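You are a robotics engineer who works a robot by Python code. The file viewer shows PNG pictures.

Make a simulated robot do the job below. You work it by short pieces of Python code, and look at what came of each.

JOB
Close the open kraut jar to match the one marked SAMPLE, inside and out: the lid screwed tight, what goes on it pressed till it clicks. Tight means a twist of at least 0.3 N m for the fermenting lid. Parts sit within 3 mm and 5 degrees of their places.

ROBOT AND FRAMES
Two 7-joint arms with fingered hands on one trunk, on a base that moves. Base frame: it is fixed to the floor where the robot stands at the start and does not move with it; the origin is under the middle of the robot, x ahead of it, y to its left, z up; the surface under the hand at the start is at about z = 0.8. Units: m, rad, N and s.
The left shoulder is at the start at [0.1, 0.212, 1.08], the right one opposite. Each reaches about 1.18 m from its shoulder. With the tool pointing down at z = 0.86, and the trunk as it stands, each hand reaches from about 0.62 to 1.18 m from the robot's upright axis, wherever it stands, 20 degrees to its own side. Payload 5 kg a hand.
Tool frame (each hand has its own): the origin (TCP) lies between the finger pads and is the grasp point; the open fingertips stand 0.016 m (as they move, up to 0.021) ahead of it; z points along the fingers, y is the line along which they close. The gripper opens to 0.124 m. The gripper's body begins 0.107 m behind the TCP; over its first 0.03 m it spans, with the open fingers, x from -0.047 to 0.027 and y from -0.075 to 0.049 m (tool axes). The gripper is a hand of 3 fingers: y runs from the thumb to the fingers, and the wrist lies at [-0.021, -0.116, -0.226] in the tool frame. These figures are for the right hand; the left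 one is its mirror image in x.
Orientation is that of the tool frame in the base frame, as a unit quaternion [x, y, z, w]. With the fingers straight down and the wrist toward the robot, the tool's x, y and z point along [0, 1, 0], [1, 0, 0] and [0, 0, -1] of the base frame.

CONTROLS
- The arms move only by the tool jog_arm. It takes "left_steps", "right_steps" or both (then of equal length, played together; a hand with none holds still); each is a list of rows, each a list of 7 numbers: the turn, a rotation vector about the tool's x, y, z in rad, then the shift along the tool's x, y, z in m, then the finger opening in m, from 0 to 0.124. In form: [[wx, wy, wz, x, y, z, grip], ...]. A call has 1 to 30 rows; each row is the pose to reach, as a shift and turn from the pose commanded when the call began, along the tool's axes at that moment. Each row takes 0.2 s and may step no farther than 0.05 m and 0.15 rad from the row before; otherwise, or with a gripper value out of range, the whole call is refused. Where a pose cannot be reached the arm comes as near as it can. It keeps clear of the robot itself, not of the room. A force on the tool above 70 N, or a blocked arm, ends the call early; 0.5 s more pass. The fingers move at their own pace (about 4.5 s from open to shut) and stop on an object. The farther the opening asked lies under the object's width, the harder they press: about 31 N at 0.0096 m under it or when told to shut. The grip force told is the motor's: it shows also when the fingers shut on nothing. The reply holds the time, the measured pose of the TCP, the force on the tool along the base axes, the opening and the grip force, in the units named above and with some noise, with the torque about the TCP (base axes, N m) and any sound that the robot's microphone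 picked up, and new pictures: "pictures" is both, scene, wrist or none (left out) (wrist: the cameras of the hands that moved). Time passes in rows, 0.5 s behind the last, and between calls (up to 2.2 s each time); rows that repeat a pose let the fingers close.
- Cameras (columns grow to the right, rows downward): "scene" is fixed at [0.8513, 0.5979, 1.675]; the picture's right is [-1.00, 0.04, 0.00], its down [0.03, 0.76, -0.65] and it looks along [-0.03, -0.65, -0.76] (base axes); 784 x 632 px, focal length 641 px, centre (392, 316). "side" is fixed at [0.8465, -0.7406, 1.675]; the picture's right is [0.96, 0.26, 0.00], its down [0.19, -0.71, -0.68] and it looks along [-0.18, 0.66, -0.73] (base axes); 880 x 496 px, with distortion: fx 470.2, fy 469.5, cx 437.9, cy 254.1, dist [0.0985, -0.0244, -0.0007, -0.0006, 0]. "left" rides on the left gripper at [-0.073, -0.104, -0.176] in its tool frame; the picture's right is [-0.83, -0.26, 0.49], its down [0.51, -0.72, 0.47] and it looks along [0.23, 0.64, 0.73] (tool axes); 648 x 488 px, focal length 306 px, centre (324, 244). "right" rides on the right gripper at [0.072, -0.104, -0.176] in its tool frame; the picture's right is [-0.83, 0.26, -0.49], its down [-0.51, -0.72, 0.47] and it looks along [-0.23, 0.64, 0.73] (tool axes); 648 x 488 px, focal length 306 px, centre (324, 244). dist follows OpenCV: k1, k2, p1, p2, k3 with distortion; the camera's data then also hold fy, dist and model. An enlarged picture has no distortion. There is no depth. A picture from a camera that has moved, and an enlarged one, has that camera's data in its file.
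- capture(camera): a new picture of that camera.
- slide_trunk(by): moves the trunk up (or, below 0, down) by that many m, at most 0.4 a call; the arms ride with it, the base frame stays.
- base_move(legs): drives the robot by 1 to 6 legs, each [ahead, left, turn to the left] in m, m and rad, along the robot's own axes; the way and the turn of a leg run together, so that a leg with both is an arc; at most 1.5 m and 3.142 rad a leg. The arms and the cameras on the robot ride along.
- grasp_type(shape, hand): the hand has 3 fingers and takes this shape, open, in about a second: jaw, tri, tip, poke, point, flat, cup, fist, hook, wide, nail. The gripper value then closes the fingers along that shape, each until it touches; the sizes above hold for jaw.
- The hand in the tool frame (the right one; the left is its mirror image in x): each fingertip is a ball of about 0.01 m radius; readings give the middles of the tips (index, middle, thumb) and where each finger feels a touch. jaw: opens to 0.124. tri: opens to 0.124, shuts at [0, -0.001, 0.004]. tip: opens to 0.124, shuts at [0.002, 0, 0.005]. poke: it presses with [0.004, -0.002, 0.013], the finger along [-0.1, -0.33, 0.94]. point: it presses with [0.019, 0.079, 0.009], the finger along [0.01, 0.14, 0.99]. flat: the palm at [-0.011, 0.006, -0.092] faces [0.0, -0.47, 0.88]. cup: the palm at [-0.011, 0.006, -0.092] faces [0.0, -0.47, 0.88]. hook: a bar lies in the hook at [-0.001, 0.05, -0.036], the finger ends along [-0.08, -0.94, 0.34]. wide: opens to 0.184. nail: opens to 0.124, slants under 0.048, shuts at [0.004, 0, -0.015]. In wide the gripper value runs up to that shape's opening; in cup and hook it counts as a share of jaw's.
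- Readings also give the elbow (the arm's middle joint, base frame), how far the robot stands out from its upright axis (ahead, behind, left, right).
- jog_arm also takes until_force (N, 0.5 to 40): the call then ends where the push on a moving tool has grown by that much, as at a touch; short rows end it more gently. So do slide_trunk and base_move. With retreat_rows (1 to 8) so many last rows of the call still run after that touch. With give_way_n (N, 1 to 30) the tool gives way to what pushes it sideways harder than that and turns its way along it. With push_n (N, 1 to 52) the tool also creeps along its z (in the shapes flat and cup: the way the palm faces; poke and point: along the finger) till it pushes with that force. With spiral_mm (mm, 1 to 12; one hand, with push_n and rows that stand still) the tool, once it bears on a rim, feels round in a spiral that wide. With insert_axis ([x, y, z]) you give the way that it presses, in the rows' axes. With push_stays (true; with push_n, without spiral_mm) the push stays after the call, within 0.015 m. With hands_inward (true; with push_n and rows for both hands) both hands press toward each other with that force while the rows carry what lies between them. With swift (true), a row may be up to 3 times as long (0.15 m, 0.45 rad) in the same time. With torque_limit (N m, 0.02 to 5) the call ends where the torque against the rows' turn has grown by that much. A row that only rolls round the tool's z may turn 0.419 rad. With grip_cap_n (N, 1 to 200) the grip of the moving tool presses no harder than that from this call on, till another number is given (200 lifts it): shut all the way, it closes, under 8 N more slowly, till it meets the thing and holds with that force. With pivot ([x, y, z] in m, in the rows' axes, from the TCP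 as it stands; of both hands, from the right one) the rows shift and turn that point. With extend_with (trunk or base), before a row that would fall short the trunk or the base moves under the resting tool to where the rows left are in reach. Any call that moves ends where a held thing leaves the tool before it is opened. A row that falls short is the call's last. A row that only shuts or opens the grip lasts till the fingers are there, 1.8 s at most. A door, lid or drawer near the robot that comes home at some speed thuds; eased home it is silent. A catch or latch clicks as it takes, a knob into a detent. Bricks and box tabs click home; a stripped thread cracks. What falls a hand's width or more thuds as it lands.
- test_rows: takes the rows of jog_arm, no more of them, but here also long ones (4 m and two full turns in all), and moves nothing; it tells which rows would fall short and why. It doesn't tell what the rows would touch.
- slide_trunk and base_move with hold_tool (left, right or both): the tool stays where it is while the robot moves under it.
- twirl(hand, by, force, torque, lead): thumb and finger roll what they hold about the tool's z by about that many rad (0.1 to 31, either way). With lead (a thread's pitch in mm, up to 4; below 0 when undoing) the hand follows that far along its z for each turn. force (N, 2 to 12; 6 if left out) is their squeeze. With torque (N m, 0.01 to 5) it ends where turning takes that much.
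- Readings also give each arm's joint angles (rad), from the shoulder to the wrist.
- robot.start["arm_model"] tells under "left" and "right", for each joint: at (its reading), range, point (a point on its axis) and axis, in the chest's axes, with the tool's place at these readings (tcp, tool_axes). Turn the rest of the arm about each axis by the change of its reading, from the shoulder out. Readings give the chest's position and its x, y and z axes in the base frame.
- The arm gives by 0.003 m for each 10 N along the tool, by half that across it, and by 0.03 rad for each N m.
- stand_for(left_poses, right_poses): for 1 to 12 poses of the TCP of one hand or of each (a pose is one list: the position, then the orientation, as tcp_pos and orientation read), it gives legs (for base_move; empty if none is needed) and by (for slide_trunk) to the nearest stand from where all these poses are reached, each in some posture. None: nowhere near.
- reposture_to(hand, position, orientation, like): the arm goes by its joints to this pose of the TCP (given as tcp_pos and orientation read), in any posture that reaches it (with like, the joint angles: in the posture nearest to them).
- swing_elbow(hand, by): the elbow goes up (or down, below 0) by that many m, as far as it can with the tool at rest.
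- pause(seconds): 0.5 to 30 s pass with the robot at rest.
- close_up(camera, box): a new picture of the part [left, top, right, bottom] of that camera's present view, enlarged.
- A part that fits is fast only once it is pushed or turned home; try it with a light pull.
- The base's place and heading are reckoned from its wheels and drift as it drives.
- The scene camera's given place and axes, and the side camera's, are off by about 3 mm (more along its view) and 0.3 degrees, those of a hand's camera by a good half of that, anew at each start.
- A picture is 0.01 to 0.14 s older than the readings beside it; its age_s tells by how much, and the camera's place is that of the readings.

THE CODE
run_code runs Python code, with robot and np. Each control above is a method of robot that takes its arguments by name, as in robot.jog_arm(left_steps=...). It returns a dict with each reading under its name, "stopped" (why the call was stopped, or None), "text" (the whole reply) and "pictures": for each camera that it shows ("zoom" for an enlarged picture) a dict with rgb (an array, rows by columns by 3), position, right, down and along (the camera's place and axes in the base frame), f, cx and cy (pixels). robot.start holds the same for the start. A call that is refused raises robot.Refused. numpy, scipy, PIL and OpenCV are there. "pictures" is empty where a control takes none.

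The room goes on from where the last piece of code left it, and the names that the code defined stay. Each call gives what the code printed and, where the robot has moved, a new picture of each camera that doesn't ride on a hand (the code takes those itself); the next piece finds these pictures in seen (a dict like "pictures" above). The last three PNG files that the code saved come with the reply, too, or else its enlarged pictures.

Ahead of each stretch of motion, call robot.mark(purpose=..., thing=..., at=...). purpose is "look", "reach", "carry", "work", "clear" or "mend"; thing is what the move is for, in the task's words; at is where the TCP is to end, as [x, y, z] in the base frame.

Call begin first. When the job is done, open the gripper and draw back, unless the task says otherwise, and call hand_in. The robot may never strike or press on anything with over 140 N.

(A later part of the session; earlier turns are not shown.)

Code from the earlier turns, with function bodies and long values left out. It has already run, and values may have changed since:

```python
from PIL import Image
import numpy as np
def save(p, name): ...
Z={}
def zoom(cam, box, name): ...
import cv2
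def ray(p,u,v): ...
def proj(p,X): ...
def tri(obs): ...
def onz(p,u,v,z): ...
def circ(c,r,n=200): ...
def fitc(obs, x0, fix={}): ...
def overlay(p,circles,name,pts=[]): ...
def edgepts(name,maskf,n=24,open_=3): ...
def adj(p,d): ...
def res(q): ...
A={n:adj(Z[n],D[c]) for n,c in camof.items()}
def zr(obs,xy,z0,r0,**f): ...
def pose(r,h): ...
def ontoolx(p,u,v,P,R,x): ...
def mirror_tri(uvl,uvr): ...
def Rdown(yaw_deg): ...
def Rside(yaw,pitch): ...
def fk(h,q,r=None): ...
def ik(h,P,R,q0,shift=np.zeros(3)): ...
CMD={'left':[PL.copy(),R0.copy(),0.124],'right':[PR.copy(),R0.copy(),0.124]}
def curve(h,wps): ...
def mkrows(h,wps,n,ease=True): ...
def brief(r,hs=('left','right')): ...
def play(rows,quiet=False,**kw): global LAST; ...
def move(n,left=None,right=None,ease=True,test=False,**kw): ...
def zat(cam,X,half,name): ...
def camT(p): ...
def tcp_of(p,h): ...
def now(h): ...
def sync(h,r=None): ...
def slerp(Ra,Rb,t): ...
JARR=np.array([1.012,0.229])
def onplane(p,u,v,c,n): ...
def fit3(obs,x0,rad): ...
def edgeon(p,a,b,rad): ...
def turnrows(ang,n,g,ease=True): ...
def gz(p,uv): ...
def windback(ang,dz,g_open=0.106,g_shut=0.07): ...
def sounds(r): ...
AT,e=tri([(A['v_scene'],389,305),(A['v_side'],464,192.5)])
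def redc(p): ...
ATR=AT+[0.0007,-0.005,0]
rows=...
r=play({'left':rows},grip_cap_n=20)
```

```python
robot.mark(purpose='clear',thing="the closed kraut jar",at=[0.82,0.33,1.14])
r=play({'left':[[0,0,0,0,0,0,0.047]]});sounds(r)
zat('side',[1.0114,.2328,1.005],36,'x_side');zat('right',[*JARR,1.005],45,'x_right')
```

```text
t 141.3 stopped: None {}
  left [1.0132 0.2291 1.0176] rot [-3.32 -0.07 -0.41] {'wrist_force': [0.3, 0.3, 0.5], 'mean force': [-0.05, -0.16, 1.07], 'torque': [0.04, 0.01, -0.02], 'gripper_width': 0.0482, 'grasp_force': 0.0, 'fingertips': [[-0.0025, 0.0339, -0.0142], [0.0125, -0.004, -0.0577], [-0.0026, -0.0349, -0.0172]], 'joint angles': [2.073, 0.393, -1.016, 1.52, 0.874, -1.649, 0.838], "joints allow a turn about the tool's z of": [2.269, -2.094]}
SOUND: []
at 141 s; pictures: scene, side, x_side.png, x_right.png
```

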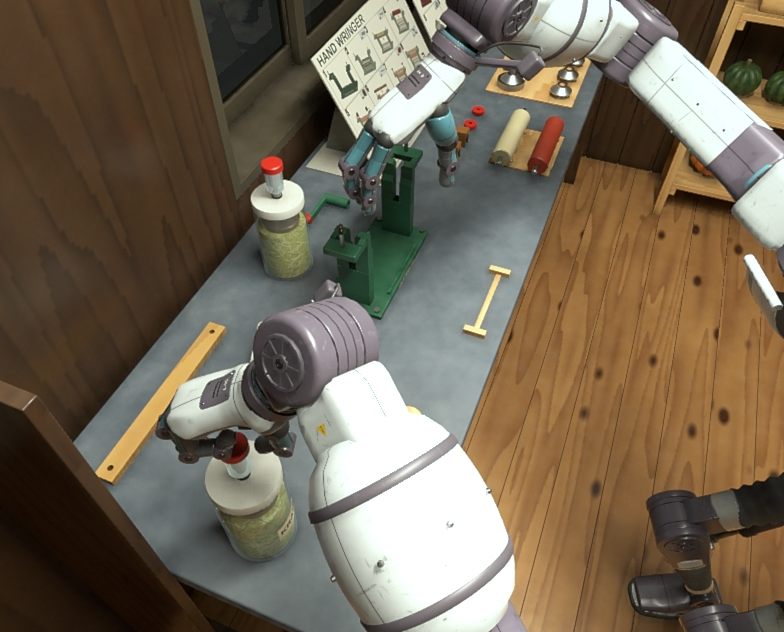

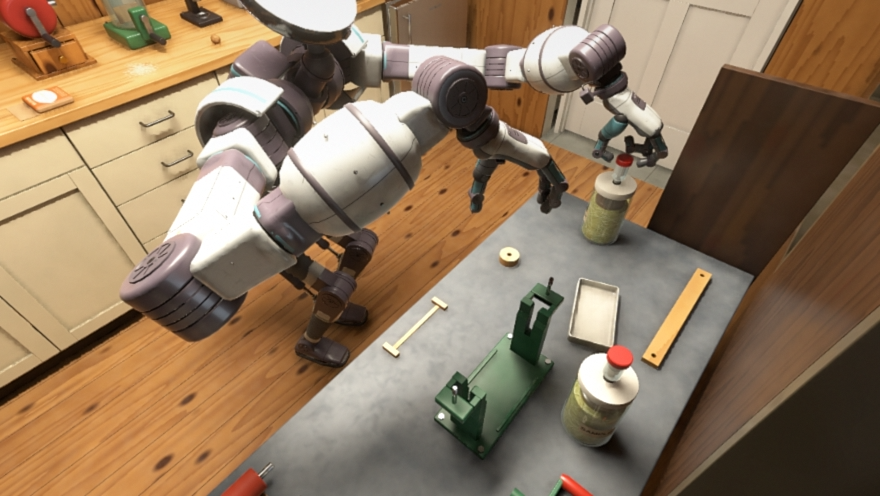

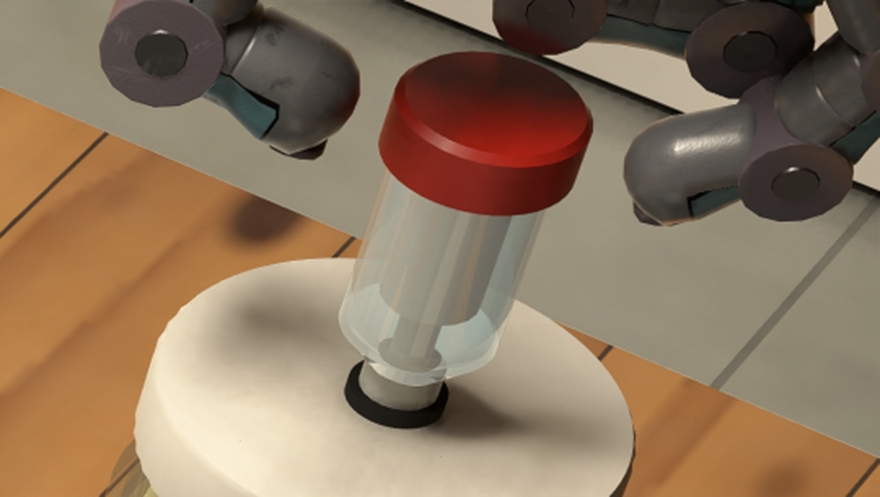

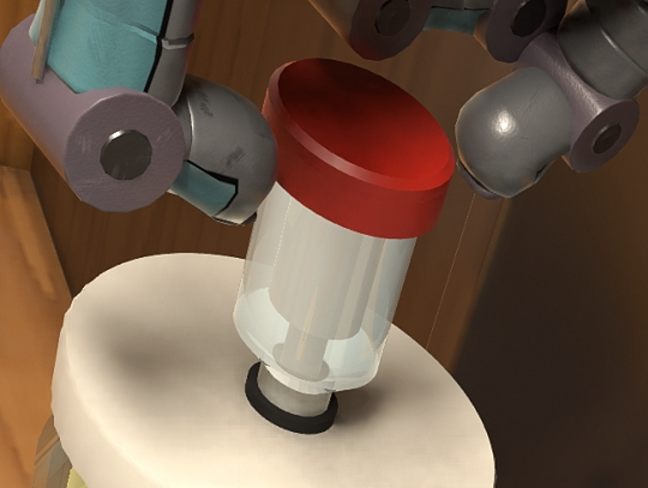

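```python
zat('side',[1.0114,.2328,1.02],40,'y_side')
a=Z['v_side']['rgb'][300:490,290:530];b=Z['y_side']['rgb'][300:490,290:530]
Image.fromarray(np.concatenate([a,b],1)).resize((1440,570),Image.BICUBIC).save('cmp.png')
def grad(im):
    g=cv2.GaussianBlur(cv2.cvtColor(im,cv2.COLOR_RGB2GRAY).astype(np.float32),(0,0),1.2);return cv2.magnitude(cv2.Sobel(g,cv2.CV_32F,1,0),cv2.Sobel(g,cv2.CV_32F,0,1))
ga,gb=grad(Z['v_side']['rgb']),grad(Z['y_side']['rgb'])
for nm,(x0,y0,x1,y1) in {'airlock foot':(362,345,480,425),'grommet':(330,452,430,475)}.items():
    m=cv2.matchTemplate(gb[y0-10:y1+10,x0-10:x1+10],ga[y0:y1,x0:x1],cv2.TM_CCOEFF_NORMED);_,v,_,loc=cv2.minMaxLoc(m);print(nm,'shift px',np.array(loc)-10,round(v,2),'(5 px = 1 mm)')
```

```text
airlock foot shift px [0 0] 0.84 (5 px = 1 mm)
grommet shift px [0 0] 0.98 (5 px = 1 mm)
at 141 s; pictures: y_side.png, cmp.png
```

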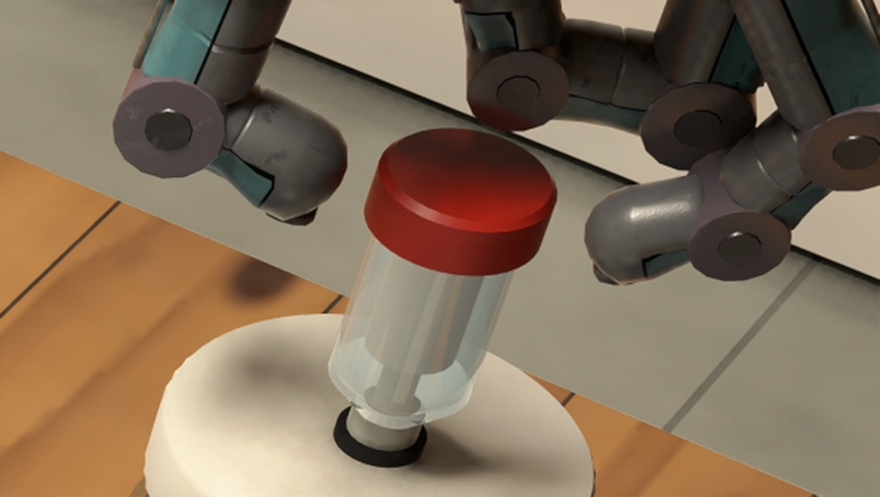

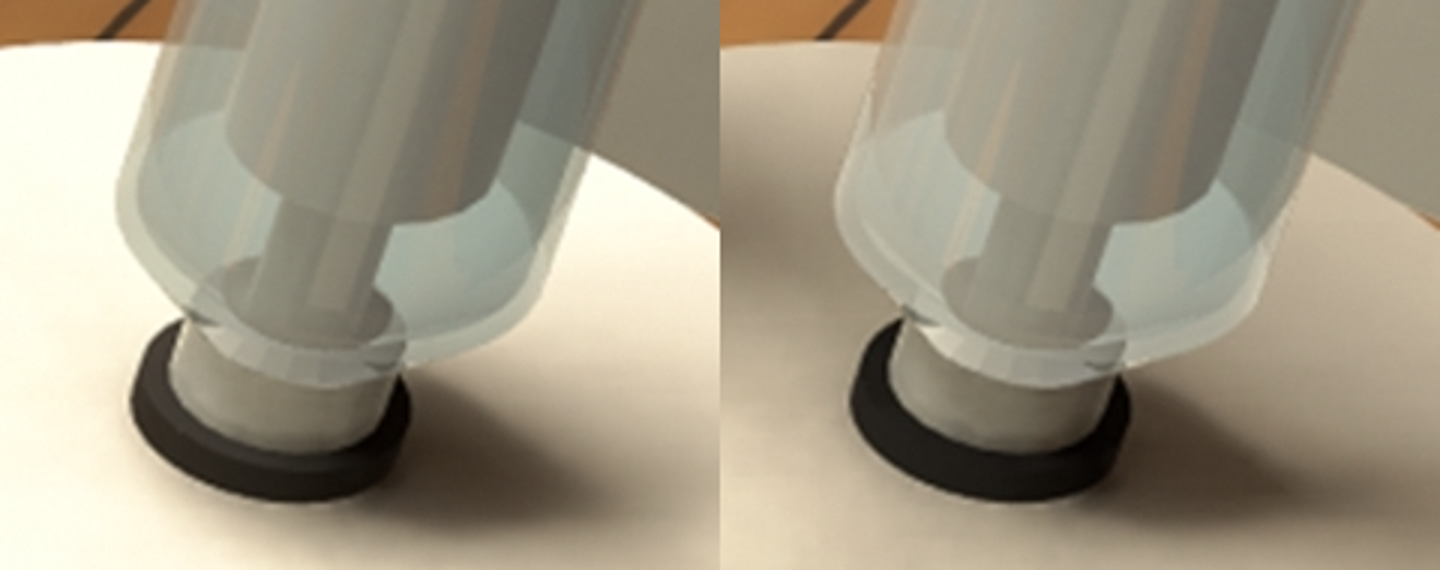

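```python
sync('left');CMD['left'][2]=0.047;P0=CMD['left'][0]
lw=[(P0+[0,0,0.055],None,0.047),([0.93,0.275,1.115],None,0.06),([0.83,0.33,1.12],None,0.10)]
t=move(14,left=lw,test=True)
r=move(14,left=lw);sounds(r)
zat('scene',[1.0114,.2328,0.95],85,'f_scene');zat('side',[1.0114,.2328,0.93],90,'f_side');zat('right',[*JARR,0.94],110,'f_right')
```

```text
left max step 0.0 0.035
every row is in reach
left fingertips at the last pose, as now bent (base frame): [[0.864, 0.324, 1.128], [0.827, 0.342, 1.169], [0.795, 0.328, 1.129]]
t 144.6 stopped: None {}
  left [0.8303 0.3291 1.1117] rot [-3.16 -0.24 -0.09] {'wrist_force': [0.8, 0.6, 0.5], 'torque': [0.0, 0.01, 0.01], 'gripper_width': 0.0942, 'grasp_force': 0.1, 'fingertips': [[0.0008, 0.0572, 0.0048], [0.0125, -0.004, -0.0577], [-0.0003, -0.0575, 0.0028]], 'joint angles': [2.279, 0.745, -1.066, 1.991, 1.239, -1.778, 1.059], "joints allow a turn about the tool's z of": [3.316, -1.745]}
SOUND: []
at 145 s; pictures: scene, side, f_scene.png, f_side.png, f_right.png
```

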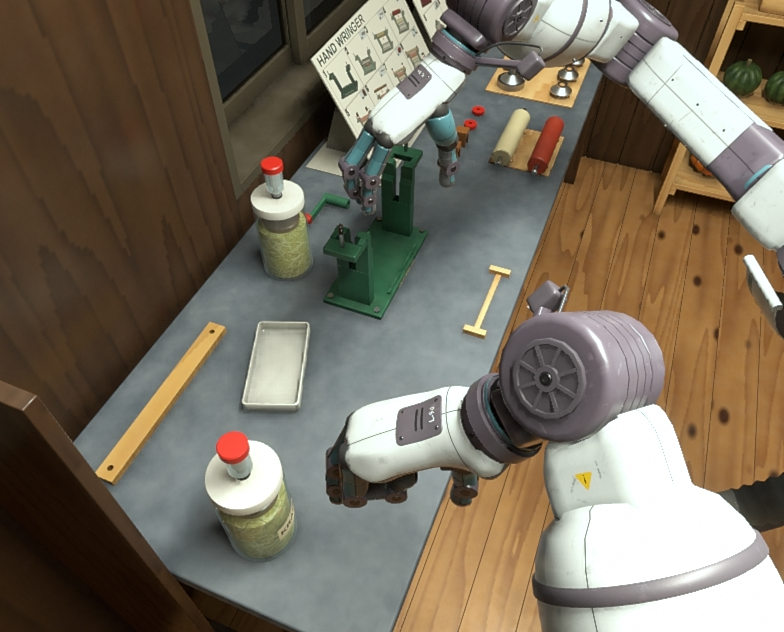

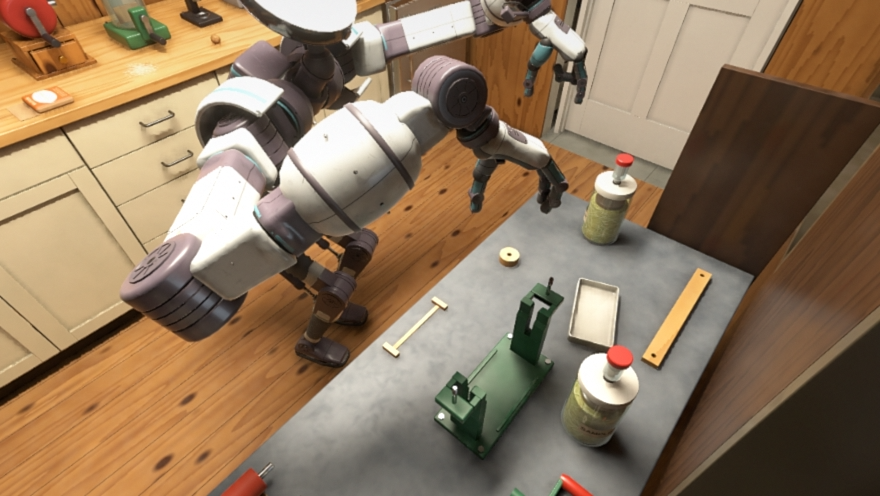

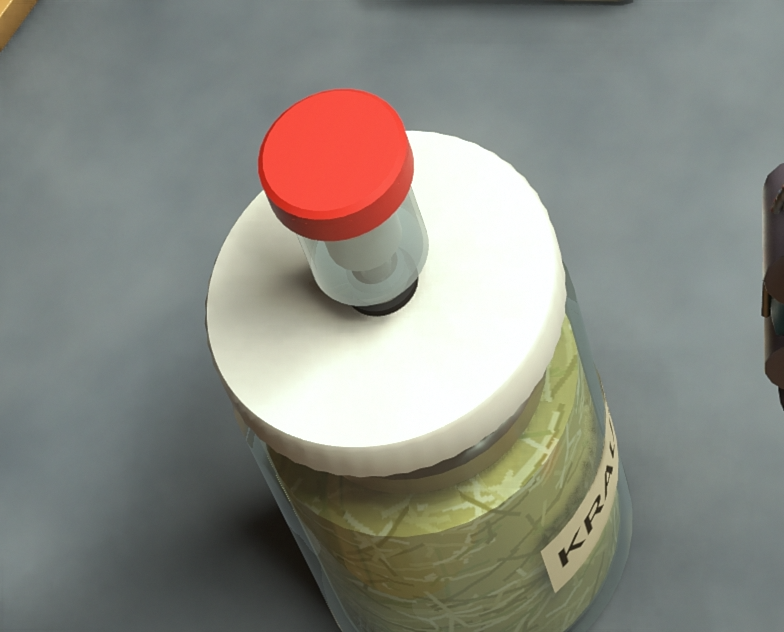

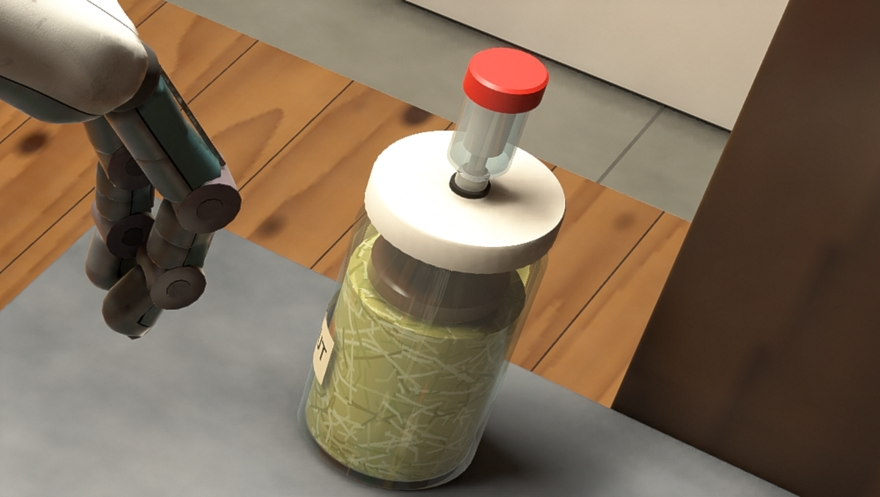

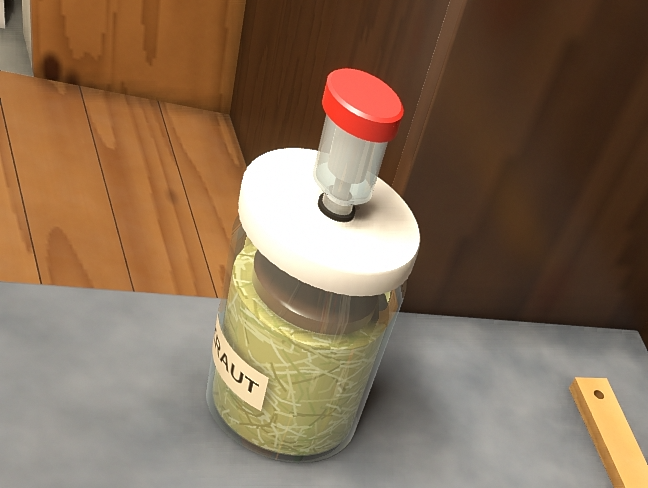

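```python
X,e=tri([(A['f_scene'],334,150),(A['f_side'],508,69)]);print('cap top',X,e,'over lid',X[2]-0.969,'sample',1.0362-0.9665)
zat('scene',[1.0114,.2328,0.915],55,'f2_scene');zat('right',[*JARR,0.925],50,'f2_right')
overlay(A['f2_scene'],[[1.0114,.2331,.9095,.043],[1.0114,.2331,.912,.0337],[1.0114,.2331,.9215,.0337]],'o1.png')
```

```text
cap top [1.0108 0.233  1.038 ] [0.0003, 0.0003] over lid 0.06900000000000006 sample 0.06969999999999998
at 145 s; pictures: f2_scene.png, f2_right.png, o1.png
```

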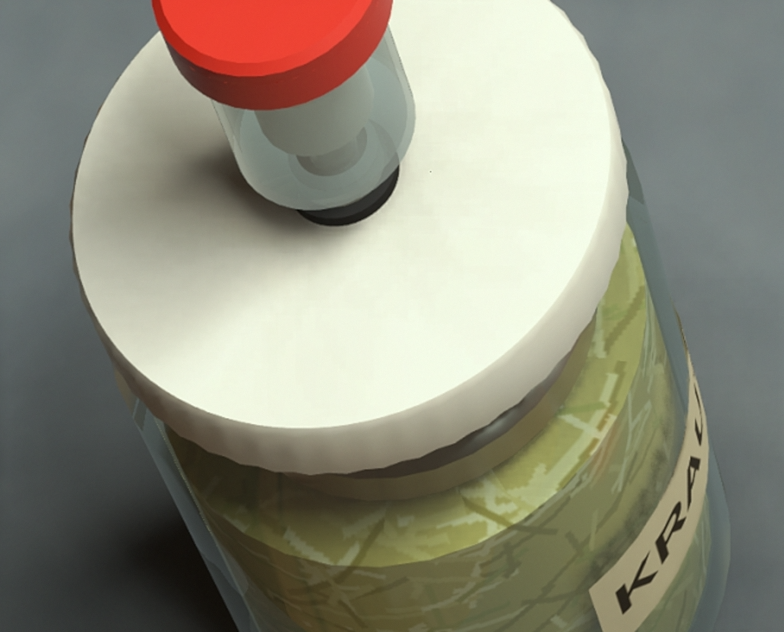

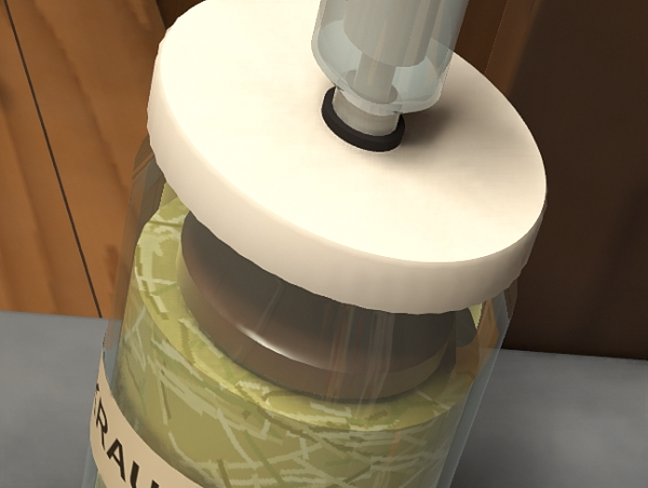

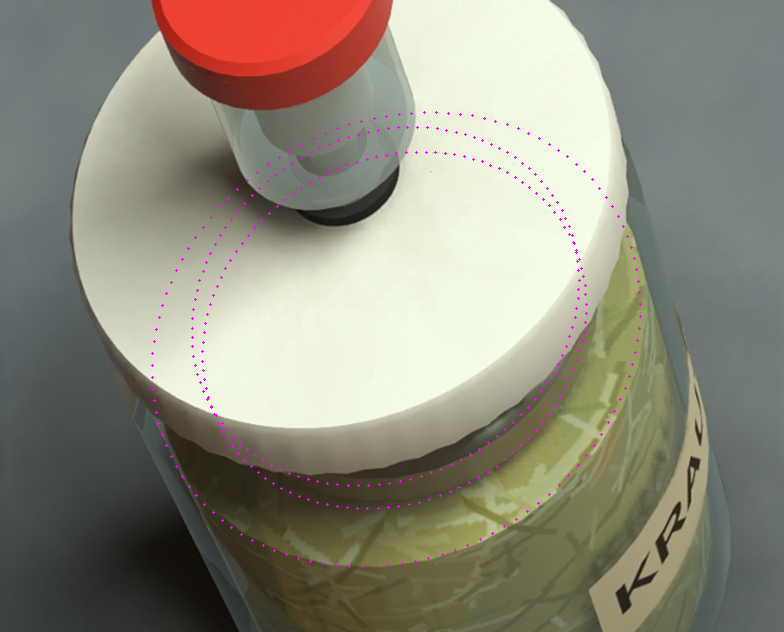

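Request:
hand_in()

```text
Handed in.
```

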